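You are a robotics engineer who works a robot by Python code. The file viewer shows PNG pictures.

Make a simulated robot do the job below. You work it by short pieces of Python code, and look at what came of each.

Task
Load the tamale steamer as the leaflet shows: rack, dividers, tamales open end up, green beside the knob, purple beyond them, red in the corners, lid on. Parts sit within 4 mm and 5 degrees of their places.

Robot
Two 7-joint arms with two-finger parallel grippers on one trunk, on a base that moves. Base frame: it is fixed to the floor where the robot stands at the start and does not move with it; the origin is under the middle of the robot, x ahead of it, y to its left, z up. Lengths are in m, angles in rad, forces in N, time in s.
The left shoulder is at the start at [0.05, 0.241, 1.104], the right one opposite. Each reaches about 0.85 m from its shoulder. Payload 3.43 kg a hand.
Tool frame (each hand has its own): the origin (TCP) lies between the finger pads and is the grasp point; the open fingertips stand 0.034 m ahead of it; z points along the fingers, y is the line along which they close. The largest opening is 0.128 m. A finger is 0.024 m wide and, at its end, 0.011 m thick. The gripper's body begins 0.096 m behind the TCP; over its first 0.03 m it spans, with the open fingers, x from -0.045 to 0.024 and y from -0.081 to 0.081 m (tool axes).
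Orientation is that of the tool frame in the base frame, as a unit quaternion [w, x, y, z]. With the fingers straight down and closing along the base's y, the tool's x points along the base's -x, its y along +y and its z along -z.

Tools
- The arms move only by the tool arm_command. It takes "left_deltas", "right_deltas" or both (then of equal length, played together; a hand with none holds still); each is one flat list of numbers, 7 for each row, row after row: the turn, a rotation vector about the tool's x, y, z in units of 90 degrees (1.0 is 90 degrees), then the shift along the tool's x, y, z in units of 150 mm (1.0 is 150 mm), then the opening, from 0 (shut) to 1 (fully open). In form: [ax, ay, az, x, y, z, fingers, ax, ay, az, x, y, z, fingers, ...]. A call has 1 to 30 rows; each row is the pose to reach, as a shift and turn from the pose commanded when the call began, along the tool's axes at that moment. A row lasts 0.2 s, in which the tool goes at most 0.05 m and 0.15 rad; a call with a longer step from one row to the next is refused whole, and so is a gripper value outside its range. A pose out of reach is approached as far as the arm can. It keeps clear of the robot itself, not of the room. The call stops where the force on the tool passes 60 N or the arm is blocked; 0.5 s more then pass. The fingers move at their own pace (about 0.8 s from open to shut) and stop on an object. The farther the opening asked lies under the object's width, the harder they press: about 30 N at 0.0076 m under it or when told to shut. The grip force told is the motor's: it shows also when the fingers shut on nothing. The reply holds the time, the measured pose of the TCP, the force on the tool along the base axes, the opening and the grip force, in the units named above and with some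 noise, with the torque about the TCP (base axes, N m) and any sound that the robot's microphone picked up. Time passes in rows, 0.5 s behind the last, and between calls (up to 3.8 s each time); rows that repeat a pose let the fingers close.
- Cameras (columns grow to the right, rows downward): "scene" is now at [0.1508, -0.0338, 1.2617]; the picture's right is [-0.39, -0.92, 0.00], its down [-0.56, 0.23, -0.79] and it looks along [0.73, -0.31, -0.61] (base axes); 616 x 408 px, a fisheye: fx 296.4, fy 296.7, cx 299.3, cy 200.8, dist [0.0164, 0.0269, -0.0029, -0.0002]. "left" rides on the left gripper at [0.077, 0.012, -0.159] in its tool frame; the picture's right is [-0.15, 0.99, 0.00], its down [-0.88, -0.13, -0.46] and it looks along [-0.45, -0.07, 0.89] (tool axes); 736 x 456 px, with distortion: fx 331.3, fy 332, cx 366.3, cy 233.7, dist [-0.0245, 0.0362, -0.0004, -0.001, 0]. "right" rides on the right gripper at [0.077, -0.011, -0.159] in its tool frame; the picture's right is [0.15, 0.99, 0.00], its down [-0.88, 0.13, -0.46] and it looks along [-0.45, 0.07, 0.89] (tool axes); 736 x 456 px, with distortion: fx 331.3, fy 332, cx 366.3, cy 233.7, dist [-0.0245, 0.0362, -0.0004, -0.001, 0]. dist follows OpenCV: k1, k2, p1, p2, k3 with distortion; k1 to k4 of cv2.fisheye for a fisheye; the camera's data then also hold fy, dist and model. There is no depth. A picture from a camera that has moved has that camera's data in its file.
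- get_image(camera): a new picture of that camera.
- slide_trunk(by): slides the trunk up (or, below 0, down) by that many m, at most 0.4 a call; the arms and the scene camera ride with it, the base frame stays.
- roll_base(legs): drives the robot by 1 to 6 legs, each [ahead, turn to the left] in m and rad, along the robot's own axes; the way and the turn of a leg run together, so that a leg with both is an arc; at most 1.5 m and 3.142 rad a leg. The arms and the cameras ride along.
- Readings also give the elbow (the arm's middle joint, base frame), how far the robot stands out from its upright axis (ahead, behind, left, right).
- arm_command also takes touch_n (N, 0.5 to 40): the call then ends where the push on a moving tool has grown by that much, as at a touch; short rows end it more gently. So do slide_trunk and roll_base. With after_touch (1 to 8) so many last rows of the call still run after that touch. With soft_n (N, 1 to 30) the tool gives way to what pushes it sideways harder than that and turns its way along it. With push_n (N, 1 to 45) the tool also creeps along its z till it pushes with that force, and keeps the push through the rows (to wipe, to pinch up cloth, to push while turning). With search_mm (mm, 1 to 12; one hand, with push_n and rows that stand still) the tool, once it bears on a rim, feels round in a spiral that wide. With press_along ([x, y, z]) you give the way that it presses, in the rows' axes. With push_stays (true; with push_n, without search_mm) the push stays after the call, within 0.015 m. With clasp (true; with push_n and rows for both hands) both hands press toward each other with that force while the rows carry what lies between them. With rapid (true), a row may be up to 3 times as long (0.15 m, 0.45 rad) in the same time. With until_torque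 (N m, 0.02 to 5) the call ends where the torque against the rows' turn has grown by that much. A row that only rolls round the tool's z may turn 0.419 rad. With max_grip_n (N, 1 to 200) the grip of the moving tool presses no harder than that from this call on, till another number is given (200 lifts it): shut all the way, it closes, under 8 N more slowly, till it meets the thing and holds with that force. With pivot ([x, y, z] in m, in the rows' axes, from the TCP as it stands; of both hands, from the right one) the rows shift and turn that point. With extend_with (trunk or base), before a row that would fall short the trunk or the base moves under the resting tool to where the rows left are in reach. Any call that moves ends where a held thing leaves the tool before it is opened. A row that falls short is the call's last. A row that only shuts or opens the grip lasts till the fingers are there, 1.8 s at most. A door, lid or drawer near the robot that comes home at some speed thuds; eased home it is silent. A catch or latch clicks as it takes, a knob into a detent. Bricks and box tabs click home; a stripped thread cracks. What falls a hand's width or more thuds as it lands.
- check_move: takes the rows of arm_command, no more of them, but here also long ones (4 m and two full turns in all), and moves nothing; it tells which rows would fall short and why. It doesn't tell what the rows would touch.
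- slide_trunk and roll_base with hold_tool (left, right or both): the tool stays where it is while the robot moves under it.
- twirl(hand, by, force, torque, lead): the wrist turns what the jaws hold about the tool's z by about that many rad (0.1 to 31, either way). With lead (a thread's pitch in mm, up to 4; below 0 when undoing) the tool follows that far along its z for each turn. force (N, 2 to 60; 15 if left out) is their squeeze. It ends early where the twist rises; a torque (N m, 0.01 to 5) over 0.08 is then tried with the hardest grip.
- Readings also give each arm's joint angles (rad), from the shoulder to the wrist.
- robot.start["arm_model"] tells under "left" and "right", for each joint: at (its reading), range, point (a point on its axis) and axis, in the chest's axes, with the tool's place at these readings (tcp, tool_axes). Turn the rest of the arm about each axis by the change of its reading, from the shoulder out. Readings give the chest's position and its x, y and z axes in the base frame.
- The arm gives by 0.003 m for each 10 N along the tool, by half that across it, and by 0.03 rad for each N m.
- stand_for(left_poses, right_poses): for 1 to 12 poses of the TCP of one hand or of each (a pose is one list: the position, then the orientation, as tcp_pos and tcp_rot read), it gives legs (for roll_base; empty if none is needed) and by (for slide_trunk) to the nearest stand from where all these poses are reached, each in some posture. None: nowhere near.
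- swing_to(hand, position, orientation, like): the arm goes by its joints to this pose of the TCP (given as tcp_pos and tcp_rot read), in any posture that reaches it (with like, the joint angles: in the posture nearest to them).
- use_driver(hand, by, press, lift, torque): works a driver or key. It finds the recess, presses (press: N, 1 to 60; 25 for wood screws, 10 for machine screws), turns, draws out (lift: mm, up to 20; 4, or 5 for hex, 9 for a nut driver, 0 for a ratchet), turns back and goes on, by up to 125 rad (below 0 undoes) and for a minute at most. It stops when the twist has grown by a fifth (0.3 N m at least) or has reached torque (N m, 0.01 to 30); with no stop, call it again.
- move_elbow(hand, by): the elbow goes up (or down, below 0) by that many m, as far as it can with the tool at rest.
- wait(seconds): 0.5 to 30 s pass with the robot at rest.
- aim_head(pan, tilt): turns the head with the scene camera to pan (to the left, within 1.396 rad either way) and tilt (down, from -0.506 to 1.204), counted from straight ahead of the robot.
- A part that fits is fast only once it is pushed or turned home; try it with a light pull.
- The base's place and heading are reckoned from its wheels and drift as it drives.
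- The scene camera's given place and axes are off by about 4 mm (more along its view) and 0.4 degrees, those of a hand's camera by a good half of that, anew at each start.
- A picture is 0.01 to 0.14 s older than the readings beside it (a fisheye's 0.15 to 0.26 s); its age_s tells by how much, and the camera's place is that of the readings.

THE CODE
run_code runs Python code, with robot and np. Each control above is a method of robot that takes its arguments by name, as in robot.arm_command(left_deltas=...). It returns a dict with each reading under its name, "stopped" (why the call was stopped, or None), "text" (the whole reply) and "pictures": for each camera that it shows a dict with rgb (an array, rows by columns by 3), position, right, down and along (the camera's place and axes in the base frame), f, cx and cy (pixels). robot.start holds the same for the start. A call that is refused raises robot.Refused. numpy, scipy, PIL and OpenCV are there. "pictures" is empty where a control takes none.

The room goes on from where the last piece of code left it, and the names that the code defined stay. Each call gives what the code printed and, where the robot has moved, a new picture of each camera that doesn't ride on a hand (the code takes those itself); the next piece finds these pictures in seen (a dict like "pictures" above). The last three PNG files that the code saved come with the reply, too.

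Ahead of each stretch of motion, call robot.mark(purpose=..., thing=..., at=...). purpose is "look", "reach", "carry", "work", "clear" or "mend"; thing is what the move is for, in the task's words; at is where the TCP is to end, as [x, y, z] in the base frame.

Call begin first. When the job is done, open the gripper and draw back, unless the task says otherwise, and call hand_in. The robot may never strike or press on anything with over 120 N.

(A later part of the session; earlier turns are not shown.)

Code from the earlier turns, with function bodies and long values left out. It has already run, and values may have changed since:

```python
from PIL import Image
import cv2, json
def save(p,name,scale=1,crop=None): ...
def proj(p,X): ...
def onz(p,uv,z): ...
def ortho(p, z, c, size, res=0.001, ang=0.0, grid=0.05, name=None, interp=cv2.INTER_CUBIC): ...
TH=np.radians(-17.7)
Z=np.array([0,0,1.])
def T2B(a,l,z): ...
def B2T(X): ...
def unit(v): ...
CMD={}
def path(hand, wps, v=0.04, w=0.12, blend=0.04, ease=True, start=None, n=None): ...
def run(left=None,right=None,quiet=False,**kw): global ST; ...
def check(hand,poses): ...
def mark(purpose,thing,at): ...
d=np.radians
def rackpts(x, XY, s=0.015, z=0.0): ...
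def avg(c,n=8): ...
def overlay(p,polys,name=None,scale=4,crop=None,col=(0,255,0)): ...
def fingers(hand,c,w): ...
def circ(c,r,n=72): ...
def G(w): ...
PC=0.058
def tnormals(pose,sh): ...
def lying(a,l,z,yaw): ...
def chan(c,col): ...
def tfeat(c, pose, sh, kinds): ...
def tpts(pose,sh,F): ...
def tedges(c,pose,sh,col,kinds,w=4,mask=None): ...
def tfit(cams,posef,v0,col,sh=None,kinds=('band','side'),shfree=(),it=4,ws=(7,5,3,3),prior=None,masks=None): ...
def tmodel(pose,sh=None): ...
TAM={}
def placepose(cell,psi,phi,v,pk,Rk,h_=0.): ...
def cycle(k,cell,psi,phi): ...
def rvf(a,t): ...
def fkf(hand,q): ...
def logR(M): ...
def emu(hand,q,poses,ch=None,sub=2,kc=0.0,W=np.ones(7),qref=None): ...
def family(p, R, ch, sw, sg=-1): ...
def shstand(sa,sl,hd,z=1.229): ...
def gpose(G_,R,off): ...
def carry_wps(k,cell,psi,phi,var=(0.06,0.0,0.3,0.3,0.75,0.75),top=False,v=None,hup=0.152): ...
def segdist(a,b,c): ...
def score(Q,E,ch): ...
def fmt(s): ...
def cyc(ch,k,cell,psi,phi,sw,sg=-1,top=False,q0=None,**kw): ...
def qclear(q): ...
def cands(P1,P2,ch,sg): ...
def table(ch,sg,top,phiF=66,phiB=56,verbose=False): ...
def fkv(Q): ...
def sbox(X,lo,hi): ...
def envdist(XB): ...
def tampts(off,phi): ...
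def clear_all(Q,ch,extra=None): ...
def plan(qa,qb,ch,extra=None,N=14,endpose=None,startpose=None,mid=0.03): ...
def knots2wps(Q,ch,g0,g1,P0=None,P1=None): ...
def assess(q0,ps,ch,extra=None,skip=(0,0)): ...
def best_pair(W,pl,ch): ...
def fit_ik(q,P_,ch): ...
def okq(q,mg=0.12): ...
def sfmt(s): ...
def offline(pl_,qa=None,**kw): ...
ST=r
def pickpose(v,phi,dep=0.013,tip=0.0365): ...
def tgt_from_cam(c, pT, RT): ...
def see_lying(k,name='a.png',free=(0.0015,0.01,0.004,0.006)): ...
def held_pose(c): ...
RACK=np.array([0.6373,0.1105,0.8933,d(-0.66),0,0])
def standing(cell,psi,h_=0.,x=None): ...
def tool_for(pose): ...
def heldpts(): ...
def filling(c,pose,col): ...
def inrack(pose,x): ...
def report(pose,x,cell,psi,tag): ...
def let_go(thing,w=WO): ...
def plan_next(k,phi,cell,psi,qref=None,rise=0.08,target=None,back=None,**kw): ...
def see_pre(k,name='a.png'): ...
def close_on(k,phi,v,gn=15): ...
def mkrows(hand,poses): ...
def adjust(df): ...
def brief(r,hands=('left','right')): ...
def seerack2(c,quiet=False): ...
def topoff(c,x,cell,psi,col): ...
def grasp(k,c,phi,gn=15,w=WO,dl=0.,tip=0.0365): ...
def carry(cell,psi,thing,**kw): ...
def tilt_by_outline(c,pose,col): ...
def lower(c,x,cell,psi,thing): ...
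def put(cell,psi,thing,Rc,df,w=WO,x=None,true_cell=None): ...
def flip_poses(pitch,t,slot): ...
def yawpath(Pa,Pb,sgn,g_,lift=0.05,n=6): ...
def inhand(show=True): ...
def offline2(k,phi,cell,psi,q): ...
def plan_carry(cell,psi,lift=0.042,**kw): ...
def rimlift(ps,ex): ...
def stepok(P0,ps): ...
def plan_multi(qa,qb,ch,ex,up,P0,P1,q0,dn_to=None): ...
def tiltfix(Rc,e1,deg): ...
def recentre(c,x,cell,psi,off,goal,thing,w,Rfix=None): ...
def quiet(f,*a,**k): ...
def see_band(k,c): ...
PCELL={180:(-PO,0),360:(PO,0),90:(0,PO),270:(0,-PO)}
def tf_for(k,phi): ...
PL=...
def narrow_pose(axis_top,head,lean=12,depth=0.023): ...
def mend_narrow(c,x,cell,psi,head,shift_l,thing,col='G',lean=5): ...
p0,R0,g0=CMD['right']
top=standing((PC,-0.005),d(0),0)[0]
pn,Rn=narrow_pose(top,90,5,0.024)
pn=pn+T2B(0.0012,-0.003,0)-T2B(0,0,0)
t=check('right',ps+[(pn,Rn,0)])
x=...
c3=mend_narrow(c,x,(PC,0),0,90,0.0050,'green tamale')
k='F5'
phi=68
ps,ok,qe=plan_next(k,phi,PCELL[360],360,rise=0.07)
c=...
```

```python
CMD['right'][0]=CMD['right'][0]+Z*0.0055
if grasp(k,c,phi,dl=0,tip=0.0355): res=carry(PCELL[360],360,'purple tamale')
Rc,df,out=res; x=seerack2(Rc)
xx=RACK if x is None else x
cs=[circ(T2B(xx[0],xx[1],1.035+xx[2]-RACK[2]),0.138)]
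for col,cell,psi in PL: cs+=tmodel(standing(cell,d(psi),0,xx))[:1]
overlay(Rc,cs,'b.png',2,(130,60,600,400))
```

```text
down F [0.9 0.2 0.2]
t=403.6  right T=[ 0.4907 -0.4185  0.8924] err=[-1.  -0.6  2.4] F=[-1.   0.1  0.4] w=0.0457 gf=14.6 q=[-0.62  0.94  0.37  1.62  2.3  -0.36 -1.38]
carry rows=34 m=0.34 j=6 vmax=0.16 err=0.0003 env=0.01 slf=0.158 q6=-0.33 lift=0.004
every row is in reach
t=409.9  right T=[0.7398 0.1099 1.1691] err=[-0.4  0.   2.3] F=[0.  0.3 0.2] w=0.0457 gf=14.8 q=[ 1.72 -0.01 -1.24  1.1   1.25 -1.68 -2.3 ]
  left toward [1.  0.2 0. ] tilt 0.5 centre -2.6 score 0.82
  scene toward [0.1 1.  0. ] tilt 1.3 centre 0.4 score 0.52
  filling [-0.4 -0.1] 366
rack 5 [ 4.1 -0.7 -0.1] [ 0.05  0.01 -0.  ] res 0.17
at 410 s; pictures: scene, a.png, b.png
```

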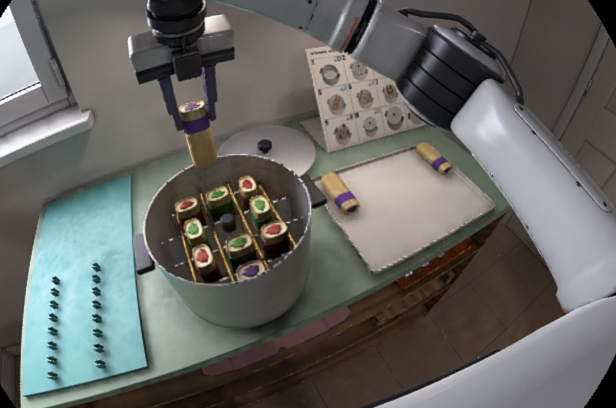

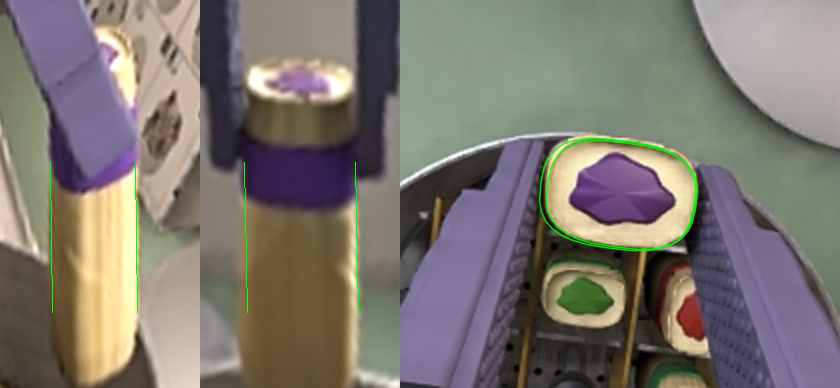

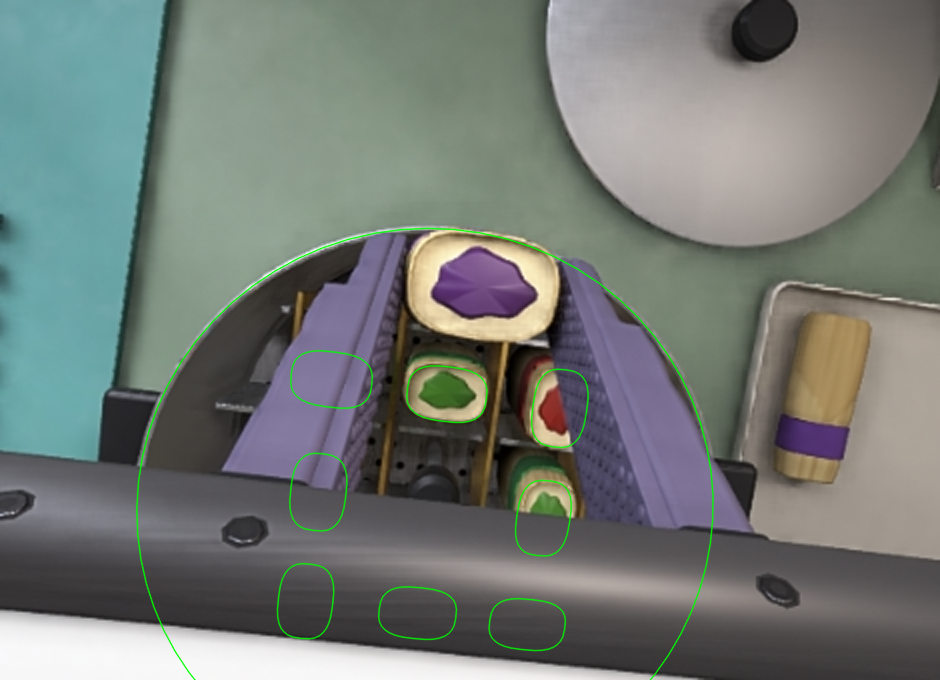

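```python
RL1=Rc; xL1=x
put(PCELL[360],360,'purple tamale',Rc,df,w=0.051,x=x)
c=avg('right',10); RL2=c
xx=x
cs=[circ(T2B(xx[0],xx[1],1.035+xx[2]-RACK[2]),0.138)]
cs+=tmodel(standing(PCELL[360],d(0),0,xx))[:1]+tmodel(standing((PC,0),d(0),0,xx))[:1]
for l_ in(-PC/2,PC/2): cs.append(rackpts(x,np.array([[0.13,l_],[0.0,l_]]))+Z*0.08)
for a_ in(PC*1.5,): cs.append(rackpts(x,np.array([[a_,l_] for l_ in np.linspace(-0.1,0.1,9)]))+Z*0.08)
overlay(c,cs,'a.png',3,(200,110,540,370))
```

```text
above top [-1.9 -0.8] bottom [-1.4 -0.2] h 153.1 yaw -0.0
F [-0.6  0.3 -0.7]
t=413.7 STOP:stopped in row 4 (right hand): the force on the tool changed by as much as  right T=[0.7413 0.1108 1.018 ] err=[-0.8  0.1  9.2] F=[-0.8 -0.9 -0.8] w=0.0457 gf=14.5 q=[ 1.46  0.04 -1.39  1.23  1.1  -1.48 -2.2 ]
few dots 0
down top [-0.1  0.1] bottom [-0.3 -0.4] h 1.4 yaw -0.0
after release: top moved mm [ 0.7 -0.4] area 368 w 0.0502
few dots 0
stands at (array([ 0.3, -0.4]), 373)
at 415 s; pictures: scene, a.png
```

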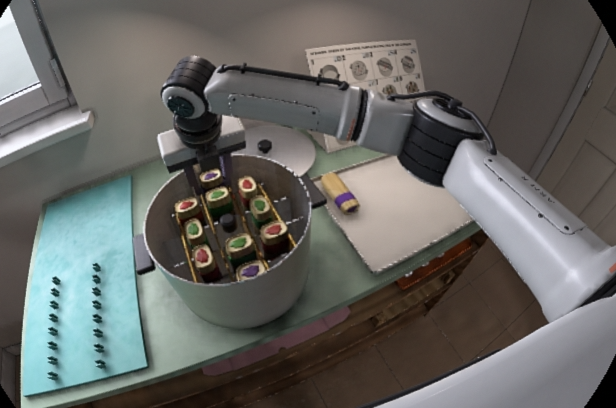

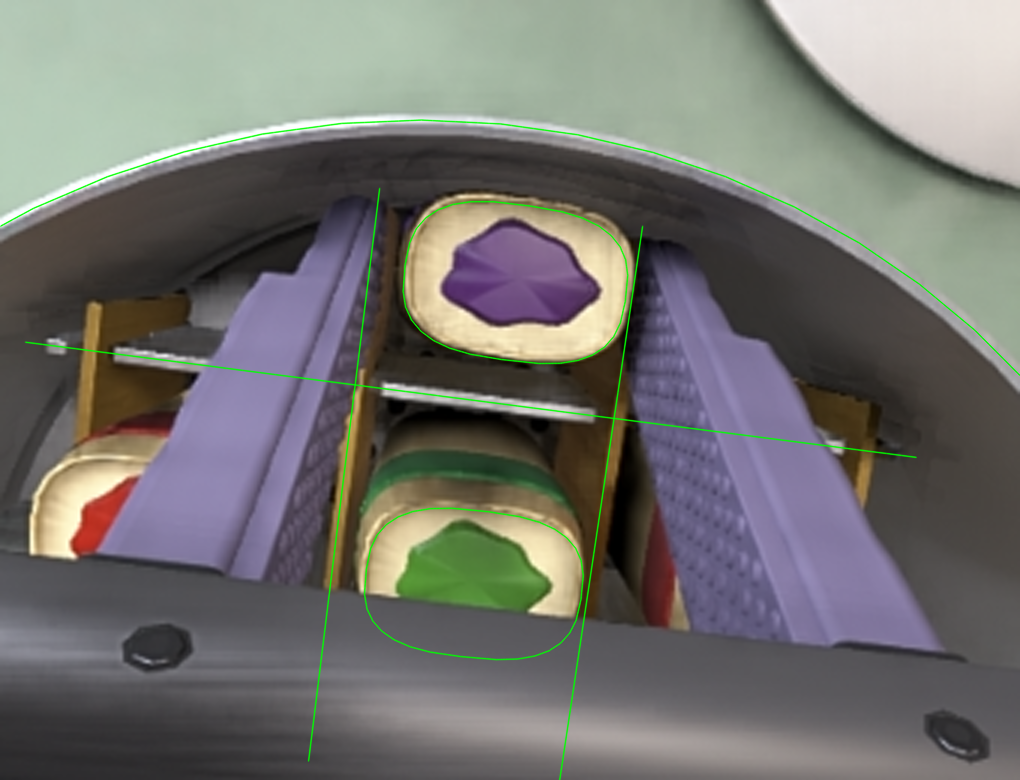

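```python
k='B1'; phi=62
ps,ok,qe=plan_next(k,phi,PCELL[90],90)
print(ok)
if ok: mark('reach','purple tamale',pickpose(TAM[k][1],d(phi))[0]); run(right=ps); c=see_pre(k)
```

```text
return rows=28 m=0.43 j=2 vmax=0.11 err=0.0003 env=0.012 slf=0.107 q6=-0.92 [ 0.01  0.39 -0.12  2.08  0.27 -0.93  0.17]
every row is in reach
carry rows=29 m=0.0 j=6 vmax=0.2 err=0.0002 env=0.01 slf=0.044 q6=-0.76 lift=0.005
   next carry B1 90 rows=29 m=0.0 j=6 vmax=0.2 err=0.0002 env=0.01 slf=0.044 q6=-0.76 lift=0.005 [ 1.3 -0.2 -0.6  1.2  1.1 -2.   2.5]
True
t=421.3  right T=[ 0.6419 -0.1645  0.9432] err=[-0.5 -1.7 -0.2] F=[ 0.6  0.1 -0.6] w=0.0522 gf=0.0 q=[ 0.    0.41 -0.12  2.09  0.28 -0.93  0.17]
B1 filling offset (wide=left, up) mm [-0.8  2.7] area 359 cam bias [ 0.0008 -0.0012 -0.0021]
at 421 s; pictures: scene, a.png
```

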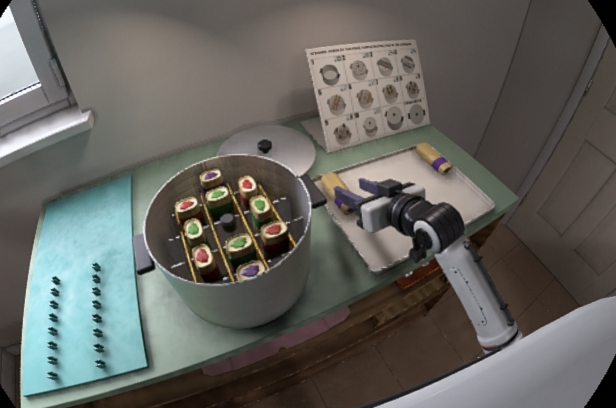

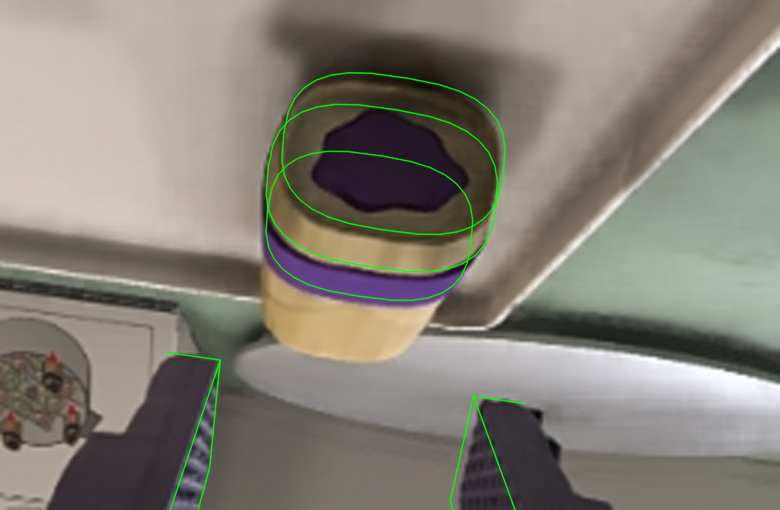

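```python
RK2=avg('right',10)
res=None
if grasp(k,c,phi,dl=0,tip=0.0355): res=carry(PCELL[90],90,'purple tamale')
if res is not None:
    Rc,df,out=res; x=seerack2(Rc)
    xx=RACK if x is None else x
    cs=[circ(T2B(xx[0],xx[1],1.035+xx[2]-RACK[2]),0.138)]
    for col,cell,psi in PL: cs+=tmodel(standing(cell,d(psi),0,xx))[:1]
    overlay(Rc,cs,'b.png',2,(130,60,600,400))
```

```text
down F [-0.5  0.   0.4]
t=423.8  right T=[ 0.6415 -0.1627  0.8939] err=[-0.1 -0.8 -1.5] F=[ 0.7  0.2 -0.1] w=0.0456 gf=14.8 q=[-0.05  0.37 -0.14  1.98  0.23 -0.78  0.15]
carry rows=29 m=0.01 j=6 vmax=0.2 err=0.0002 env=0.01 slf=0.055 q6=-0.78 lift=0.003
every row is in reach
t=429.1  right T=[0.6369 0.2097 1.166 ] err=[-0.9 -1.1 -0.5] F=[ 0.5  0.2 -1.4] w=0.0456 gf=14.7 q=[ 1.38 -0.13 -0.74  1.24  1.32 -1.87  2.59]
  left toward [ 1.  -0.1 -0. ] tilt 0.0 centre -3.6 score 1.53
  scene toward [-0.2  1.   0. ] tilt -1.5 centre -2.2 score 0.7
  filling [-0.1 -0.4] 354
rack 4 [ 1.7  1.6 -0.2] [-0.07 -0.03  0.01] res 0.05
at 429 s; pictures: scene, a.png, b.png
```

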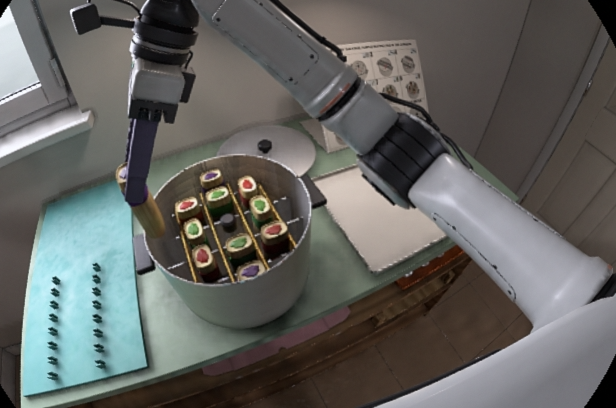

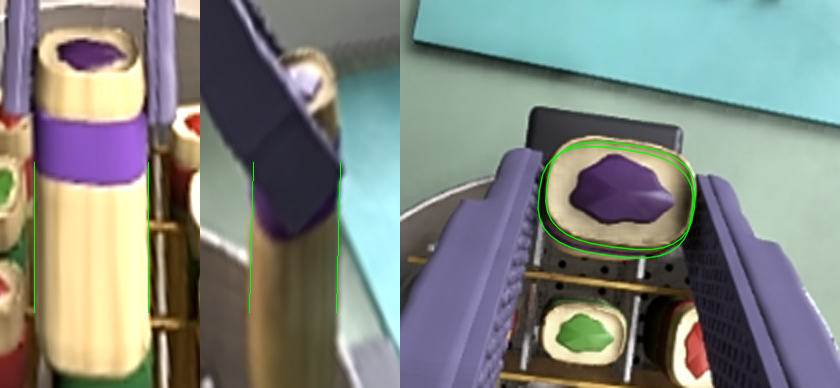

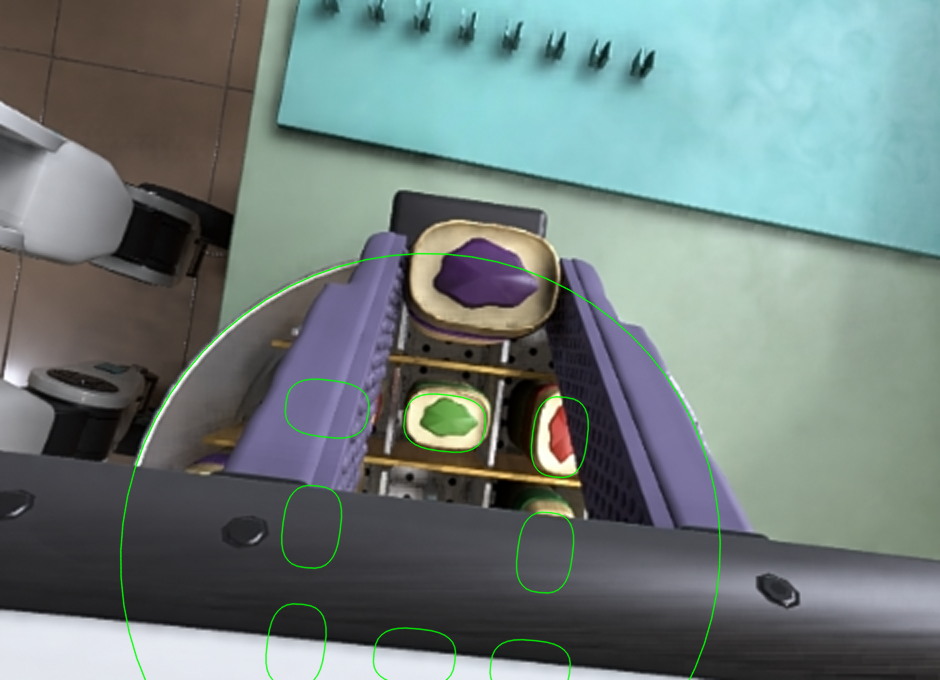

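```python
put(PCELL[90],90,'purple tamale',Rc,df,w=0.051,x=x)
def show_outer(c,x,psi,name='a.png'):
    Rz=np.array([[np.cos(d(psi)),-np.sin(d(psi))],[np.sin(d(psi)),np.cos(d(psi))]])
    cs=[circ(T2B(x[0],x[1],1.035+x[2]-RACK[2]),0.138)]
    cs+=tmodel(standing(PCELL[psi],d(psi),0,x))[:1]+tmodel(standing(Rz@[PC,0],d(psi),0,x))[:1]
    for l_ in(-PC/2,PC/2): cs.append(rackpts(x,np.array([[0.13,l_],[0.0,l_]])@Rz.T)+Z*0.08)
    cs.append(rackpts(x,np.array([[PC*1.5,l_] for l_ in np.linspace(-0.1,0.1,9)])@Rz.T)+Z*0.08)
    overlay(c,cs,name,3,(200,110,540,370))
c=avg('right',10); show_outer(c,x,90)
```

```text
above top [ 0.1 -1. ] bottom [-0.2 -0.8] h 150.8 yaw -0.1
F [ 0.6  0.1 -1. ]
t=432.9 STOP:stopped in row 4 (right hand): the force on the tool changed by as much as  right T=[0.6366 0.2106 1.0178] err=[-1.1 -1.   7.2] F=[-0.3  0.1 -1.5] w=0.0456 gf=14.7 q=[ 1.11 -0.02 -0.92  1.35  1.22 -1.65  2.5 ]
rack 4 [2.6 0.1 2. ] [-0.04  0.02  0.  ] res 0.22
down top [-1.9  1.2] bottom [-2.2  1.4] h 1.4 yaw -0.1
after release: top moved mm [-0.4  0.7] area 346 w 0.0507
few dots 3
stands at (array([-1.1,  1.7]), 355)
at 435 s; pictures: scene, a.png
```

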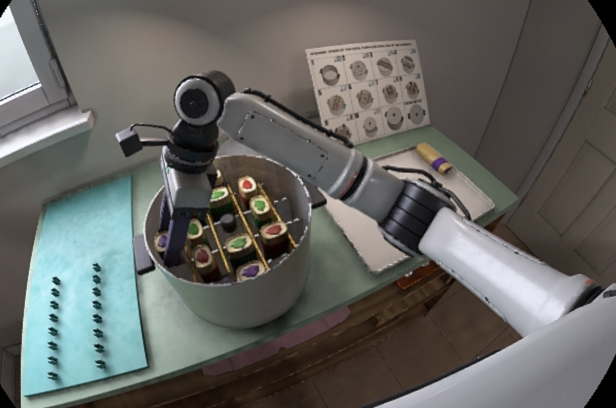

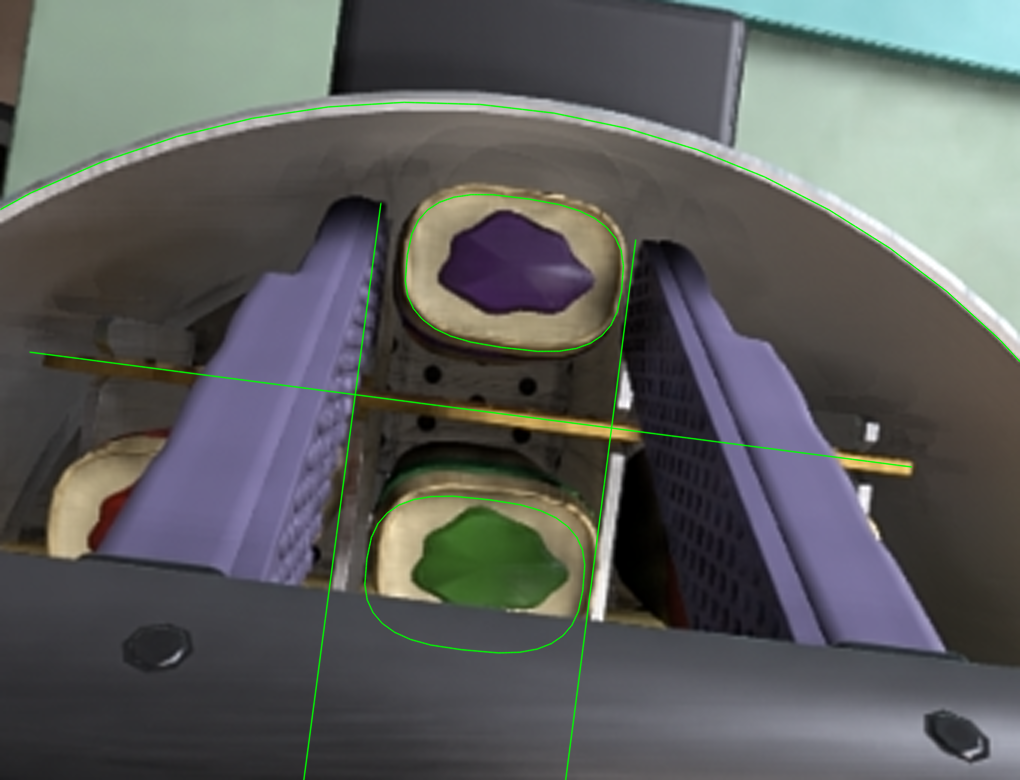

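```python
k='B6'; phi=64
ps,ok,qe=plan_next(k,phi,PCELL[270],270)
print(ok)
if ok: mark('reach','purple tamale',pickpose(TAM[k][1],d(phi))[0]); run(right=ps); c=see_pre(k)
```

```text
return rows=25 m=0.27 j=6 vmax=0.18 err=0.0002 env=0.017 slf=0.136 q6=-0.75 [ 0.28  0.85  0.1   1.14  1.55 -0.75 -0.9 ]
every row is in reach
carry rows=34 m=0.0 j=6 vmax=0.16 err=0.0003 env=0.01 slf=0.158 q6=-0.73 lift=0.001
   next carry B6 270 rows=34 m=0.0 j=6 vmax=0.16 err=0.0003 env=0.01 slf=0.158 q6=-0.73 lift=0.001 [ 2.   0.1 -1.7  1.2  1.7 -2.  -0.7]
True
t=440.3  right T=[ 0.6322 -0.4911  0.9439] err=[-0.4 -1.8  1.3] F=[-0.8 -0.2  0. ] w=0.0526 gf=0.2 q=[ 0.29  0.84  0.11  1.13  1.55 -0.76 -0.92]
B6 filling offset (wide=left, up) mm [0.2 2.1] area 355 cam bias [ 0.0016 -0.0007 -0.0007]
at 440 s; pictures: scene, a.png
```

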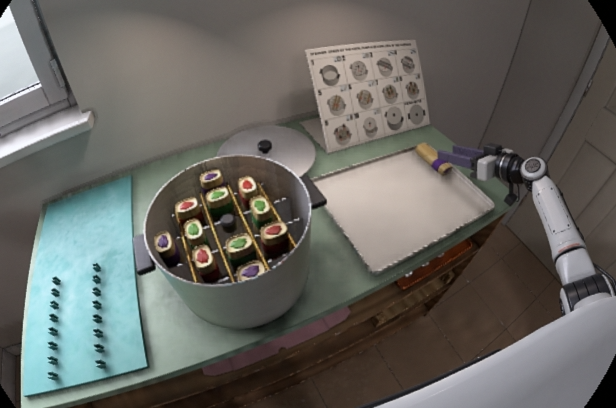

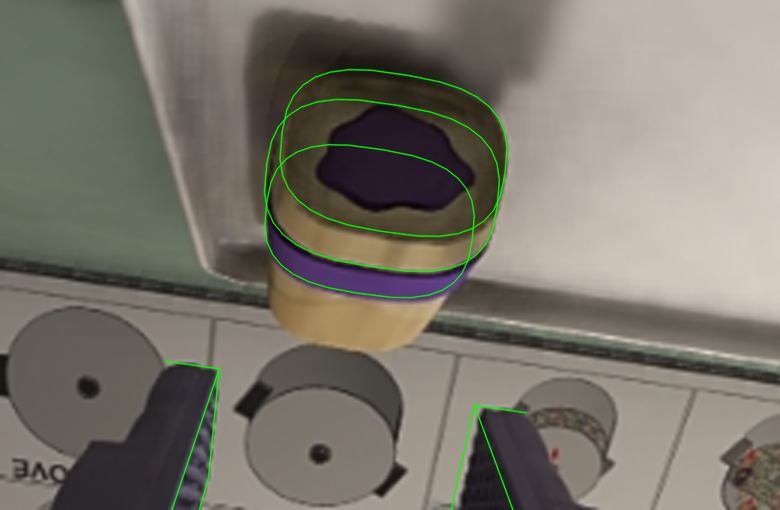

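```python
u=proj(c,lying(*TAM[k][1])[0]).astype(int); x0=int(np.clip(u[0]-130,0,476)); y0=int(np.clip(u[1]-50,0,280)); print(x0,y0)
S=avg('scene',10)
im=ortho(c,0.874,T2B(0.66,-0.50,0.874),(0.14,0.24),res=0.0003,ang=TH,grid=0.01)
im2=ortho(RL1 if False else S,0.874,T2B(0.66,-0.50,0.874),(0.14,0.24),res=0.0003,ang=TH,grid=0.01)
Image.fromarray(np.hstack([im,im2])).save('a.png')
for uv in [(124,0),(165,130),(200,260),(150,0),(222,240)]:
    q=np.array(uv)/3+[x0,y0]-0.33
    print(uv,[B2T(onz(c,q,z_)).round(4) for z_ in(0.874,0.862)])
print(B2T(c['position']))
save(c,'b.png',5,(x0,y0-50,x0+190,y0+120))
```

```text
255 54
(124, 0) [array([ 0.6006, -0.5311,  0.874 ]), array([ 0.6254, -0.5373,  0.862 ])]
(165, 130) [array([ 0.6485, -0.5322,  0.874 ]), array([ 0.6815, -0.5385,  0.862 ])]
(200, 260) [array([ 0.7464, -0.5361,  0.874 ]), array([ 0.7963, -0.5432,  0.862 ])]
(150, 0) [array([ 0.5995, -0.5272,  0.874 ]), array([ 0.6241, -0.5327,  0.862 ])]
(222, 240) [array([ 0.7214, -0.5276,  0.874 ]), array([ 0.767 , -0.5331,  0.862 ])]
[ 0.4568 -0.4955  0.9437]
at 440 s; pictures: a.png, b.png
```

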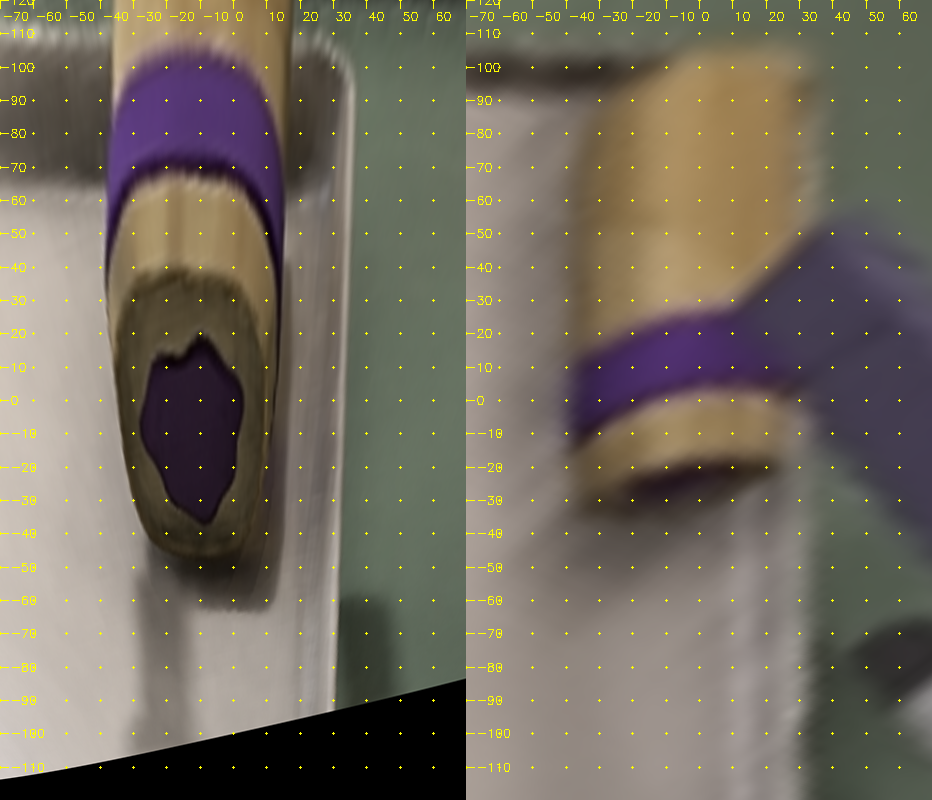

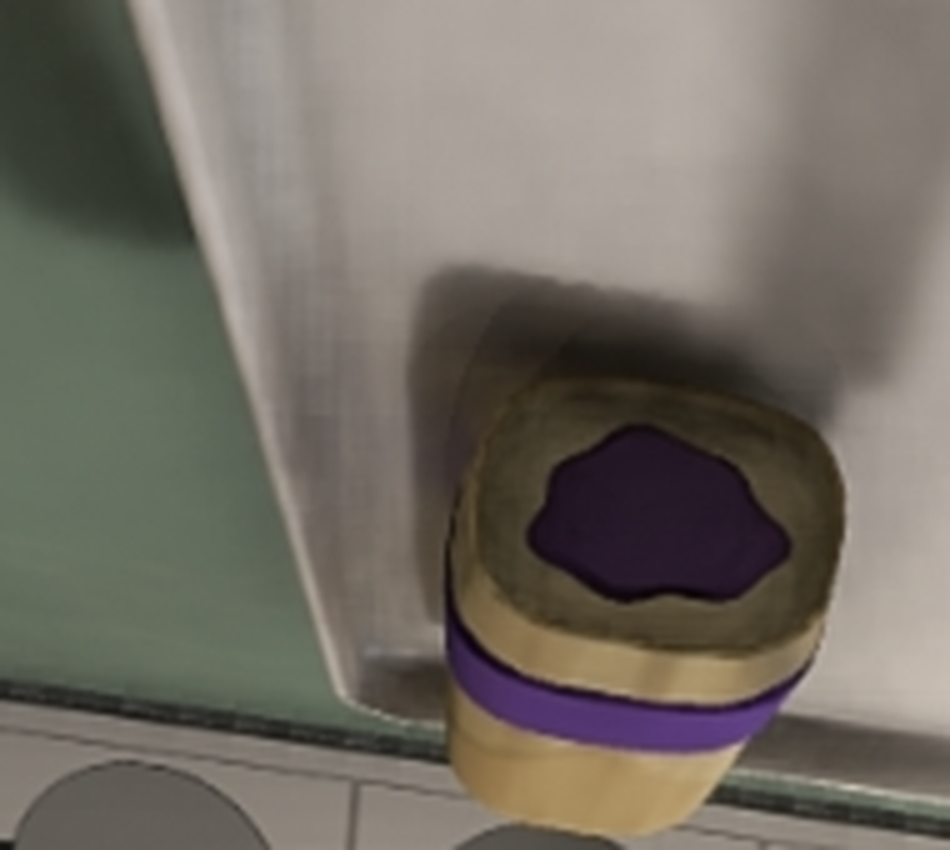

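```python
_old=pickpose.__defaults__; pickpose.__defaults__=(0.0105,0.0365)
res=None
try:
    okg=grasp(k,c,phi,dl=0.0004,tip=0.0355,w=0.049)
finally: pickpose.__defaults__=_old
if okg: res=carry(PCELL[270],270,'purple tamale')
if res is not None:
    Rc,df,out=res; x=seerack2(Rc)
    xx=RACK if x is None else x
    cs=[circ(T2B(xx[0],xx[1],1.035+xx[2]-RACK[2]),0.138)]
    for col,cell,psi in PL: cs+=tmodel(standing(cell,d(psi),0,xx))[:1]
    overlay(Rc,cs,'b.png',2,(130,60,600,400))
```

```text
down F [ 0.3 -0.3  0.2]
t=442.8  right T=[ 0.6308 -0.4878  0.8965] err=[-0.3 -0.3  1.3] F=[0.2 0.4 0.1] w=0.0454 gf=14.3 q=[ 0.29  0.76  0.13  1.04  1.58 -0.73 -1.07]
carry rows=33 m=0.01 j=6 vmax=0.17 err=0.0003 env=0.01 slf=0.157 q6=-0.73 lift=0.001
every row is in reach
t=449.0  right T=[0.6362 0.0108 1.1702] err=[-0.5 -1.   3.6] F=[-0.8 -0.1 -0.6] w=0.0454 gf=15.3 q=[ 1.95  0.05 -1.63  1.2   1.65 -2.02 -0.71]
  left toward [ 1. -0.  0.] tilt 1.6 centre -1.0 score 0.51
  scene toward [0.4 0.9 0. ] tilt 0.0 centre -3.6 score 0.62
  filling [-0.3 -0.5] 350
rack 7 [ 2.1 -1.   0.2] [-0.03 -0.04 -0.  ] res 0.08
at 449 s; pictures: scene, a.png, b.png
```

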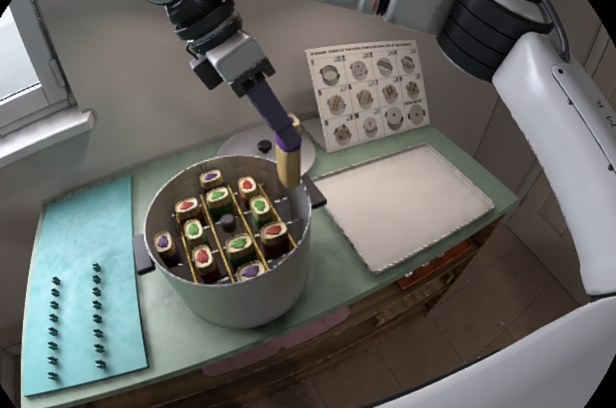

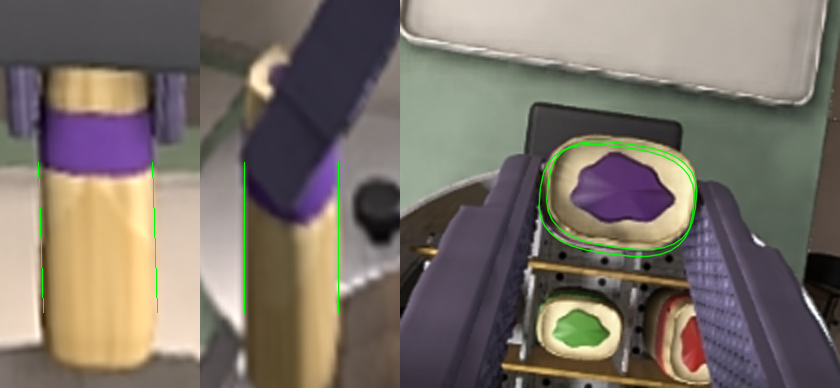

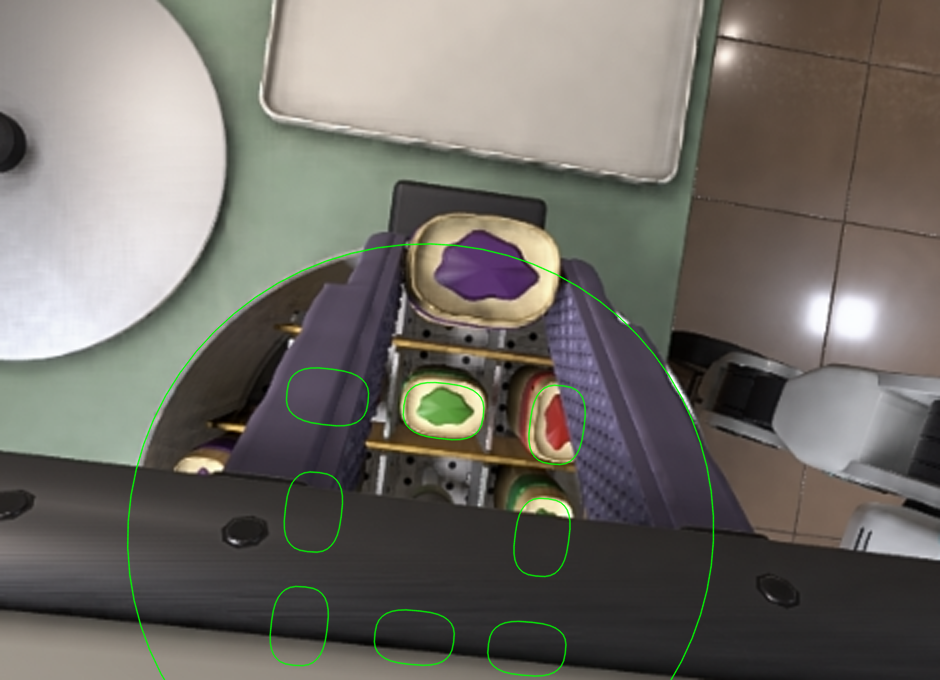

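```python
RL3=Rc; xL3=x
e1,b,I=tilt_by_outline(avg('left',24),held_pose(Rc),'P'); print(B2T(e1),b[0],np.degrees(b[1]),b[2])
Image.fromarray(cv2.resize(np.clip(I*1.2,0,255).astype(np.uint8),None,fx=2,fy=2)).save('a.png')
```

```text
[ 0.9991 -0.0421  0.0041] 0.5101130249906966 1.6042818263663097 -0.0010000000000002368
at 449 s; pictures: a.png
```

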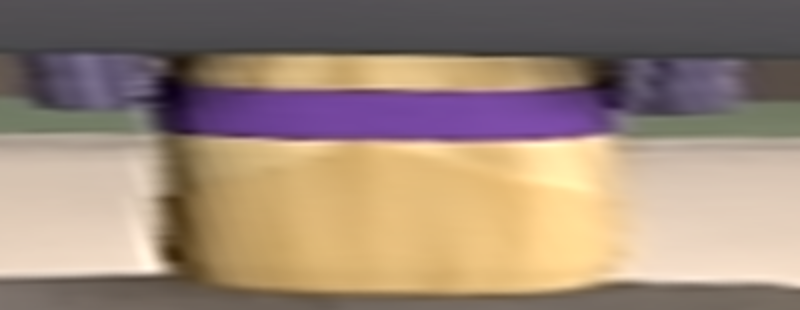

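```python
tiltfix(Rc,e1,0.7)
put(PCELL[270],270,'purple tamale',Rc,df,w=0.051,x=x)
c=avg('right',10); show_outer(c,x,270)
```

```text
above top [-1.5 -1.5] bottom [ 0.5 -1.2] h 153.9 yaw -0.2
F [ 0.2  0.2 -0.9]
t=452.8 STOP:stopped in row 4 (right hand): the force on the tool changed by as much as  right T=[0.6368 0.0121 1.0211] err=[-1.5 -1.2 13.4] F=[ 0.2 -0.5 -0.6] w=0.0454 gf=15.4 q=[ 1.85  0.02 -1.97  1.29  1.71 -1.67 -0.61]
rack 6 [ 1.3 -1.5  1.5] [-0.03 -0.    0.05] res 0.1
down top [0.2 0.3] bottom [-0.1 -0.3] h 3.8 yaw 0.3
after release: top moved mm [ 1.3 -0.1] area 342 w 0.0507
few dots 3
stands at (array([-1.1, -0.2]), 357)
at 454 s; pictures: scene, a.png
```

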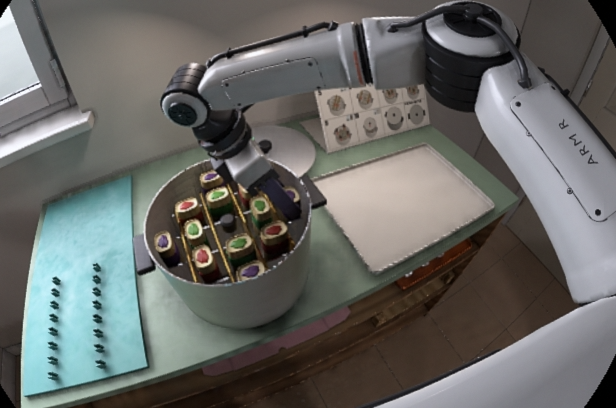

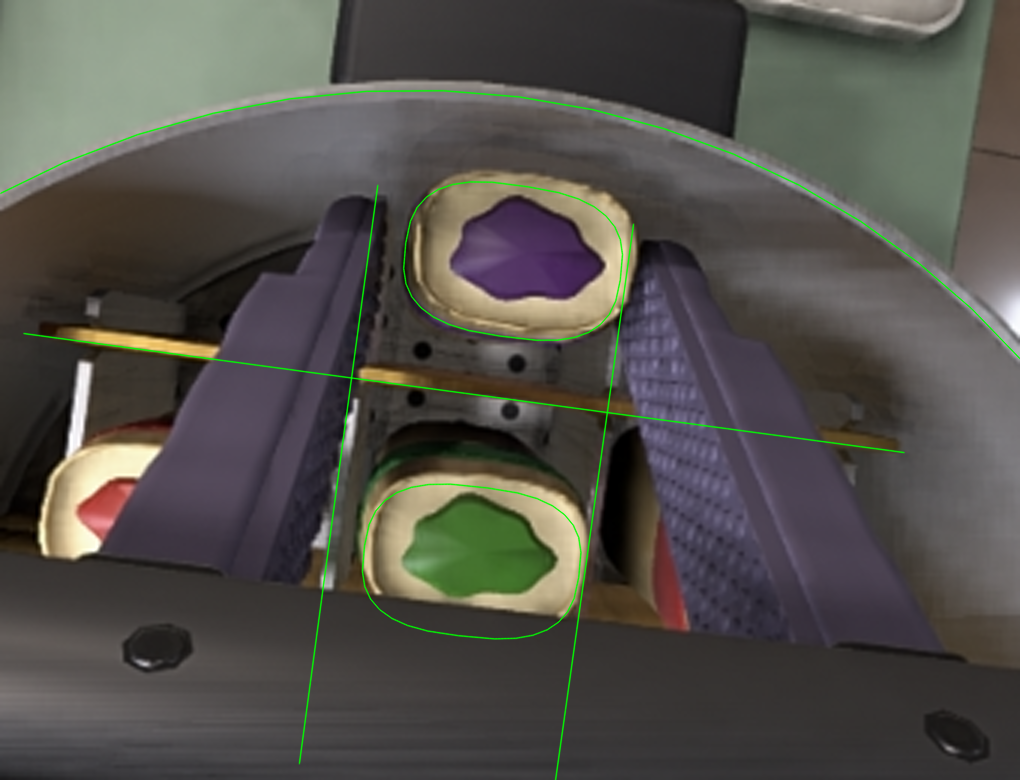

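```python
kn=T2B(0.937,-0.069,0.895)
ims=[]
for nm in ['RK1','RL1','RL3','RK2','SK1','Lc','L1','L10','L11','R3']:
    cc=globals()[nm]; u=proj(cc,kn); D=np.linalg.norm(cc['position']-kn); s=0.04/D*cc['f']
    print(nm,u.round(0),round(D,3),B2T(cc['position']).round(3))
    view=unit(kn-cc['position']); ex=unit(np.cross(view,Z)); ey=np.cross(ex,view)
    g=np.arange(-0.036,0.036,0.0003); X=kn+g[None,:,None]*ex-g[:,None,None]*ey
    uv=proj(cc,X.reshape(-1,3)).reshape(len(g),len(g),2).astype(np.float32)
    I=cv2.remap(np.asarray(cc['rgb'],np.float32),uv[...,0],uv[...,1],cv2.INTER_CUBIC); I=np.clip(255*(np.clip(I,0,255)/255)**0.6,0,255).astype(np.uint8).copy()
    cv2.putText(I,nm,(3,15),0,0.5,(255,255,0),1); ims.append(I)
Image.fromarray(np.vstack([np.hstack(ims[:5]),np.hstack(ims[5:])])).save('a.png')
```

```text
RK1 [444. 196.] 0.635 [ 0.322 -0.225  0.931]
RL1 [506.  83.] 0.52 [0.753 0.119 1.344]
RL3 [132. 136.] 0.54 [0.649 0.011 1.345]
RK2 [433. 210.] 0.484 [ 0.466 -0.168  0.949]
SK1 [262. 144.] 0.821 [0.305 0.141 1.375]
Lc [504. 201.] 0.842 [0.659 0.562 1.379]
L1 [322. 295.] 0.786 [0.531 0.2   1.512]
L10 [577. 209.] 0.538 [0.681 0.153 1.313]
L11 [662. 267.] 0.438 [0.679 0.152 1.17 ]
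R3 [498. 182.] 0.705 [ 0.287 -0.329  0.977]
at 454 s; pictures: a.png
```

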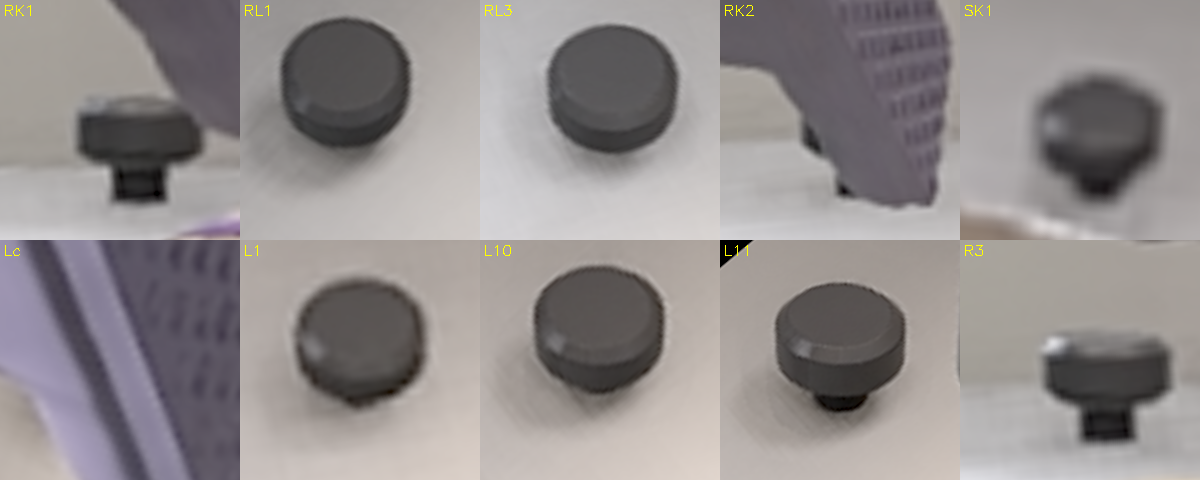

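```python
obs={'RK1':(139,132),'RL1':(106,83),'RL3':(133,88),'L1':(121,99),'L10':(120,88),'L11':(121,100),'R3':(147,127)}
def trirays(obs,kn):
    Aa=np.zeros((3,3)); bb=np.zeros(3); rs=[]
    for nm,(u_,v_) in obs.items():
        cc=globals()[nm]; view=unit(kn-cc['position']); ex=unit(np.cross(view,Z)); ey=np.cross(ex,view)
        P_=kn+ex*(u_-120)*0.0003-ey*(v_-120)*0.0003; dd=unit(P_-cc['position']); Pm=np.eye(3)-np.outer(dd,dd); Aa+=Pm; bb+=Pm@P_; rs.append((Pm,P_))
    X=np.linalg.solve(Aa,bb); return X,[(np.linalg.norm(Pm@(X-P_))*1000).round(1) for Pm,P_ in rs]
X,e=trirays(obs,kn); print(B2T(X).round(4),e)
X2,e=trirays({k_:obs[k_] for k_ in('RK1','RL1','RL3','R3')},kn); print(B2T(X2).round(4),e)
KN=X
ims=[]
for nm in ['RL1','RL3','L1','L10']:
    ims.append(ortho(globals()[nm],0.872,KN,(0.32,0.32),res=0.0007,ang=TH,grid=0.02))
Image.fromarray(np.vstack([np.hstack(ims[:2]),np.hstack(ims[2:])])).save('a.png')
ims=[]
for nm in ['RK1','RK2','R3']:
    cc=globals()[nm]; view=unit(KN-cc['position']); ex=unit(np.cross(view,Z)); 
    g=np.arange(-0.17,0.17,0.0003); gz=np.arange(0.84,0.92,0.0003)[::-1]; X=np.r_[KN[:2],0]+g[None,:,None]*ex+gz[:,None,None]*Z
    uv=proj(cc,X.reshape(-1,3)).reshape(len(gz),len(g),2).astype(np.float32)
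    I=cv2.remap(np.asarray(cc['rgb'],np.float32),uv[...,0],uv[...,1],cv2.INTER_CUBIC); I=np.clip(I,0,255).astype(np.uint8).copy()
    for z_ in np.arange(0.85,0.92,0.01): y=int((0.92-z_)/0.0003); cv2.line(I,(0,y),(20,y),(255,255,0),1); cv2.putText(I,'%.2f'%z_,(22,y+4),0,0.4,(255,255,0),1)
    ims.append(I)
Image.fromarray(np.vstack(ims)).save('b.png')
```

```text
[ 0.947  -0.0755  0.8928] [np.float64(3.6), np.float64(2.9), np.float64(1.5), np.float64(1.7), np.float64(2.5), np.float64(1.9), np.float64(1.7)]
[ 0.9488 -0.0745  0.8921] [np.float64(2.8), np.float64(2.3), np.float64(2.0), np.float64(1.3)]
at 454 s; pictures: a.png, b.png
```

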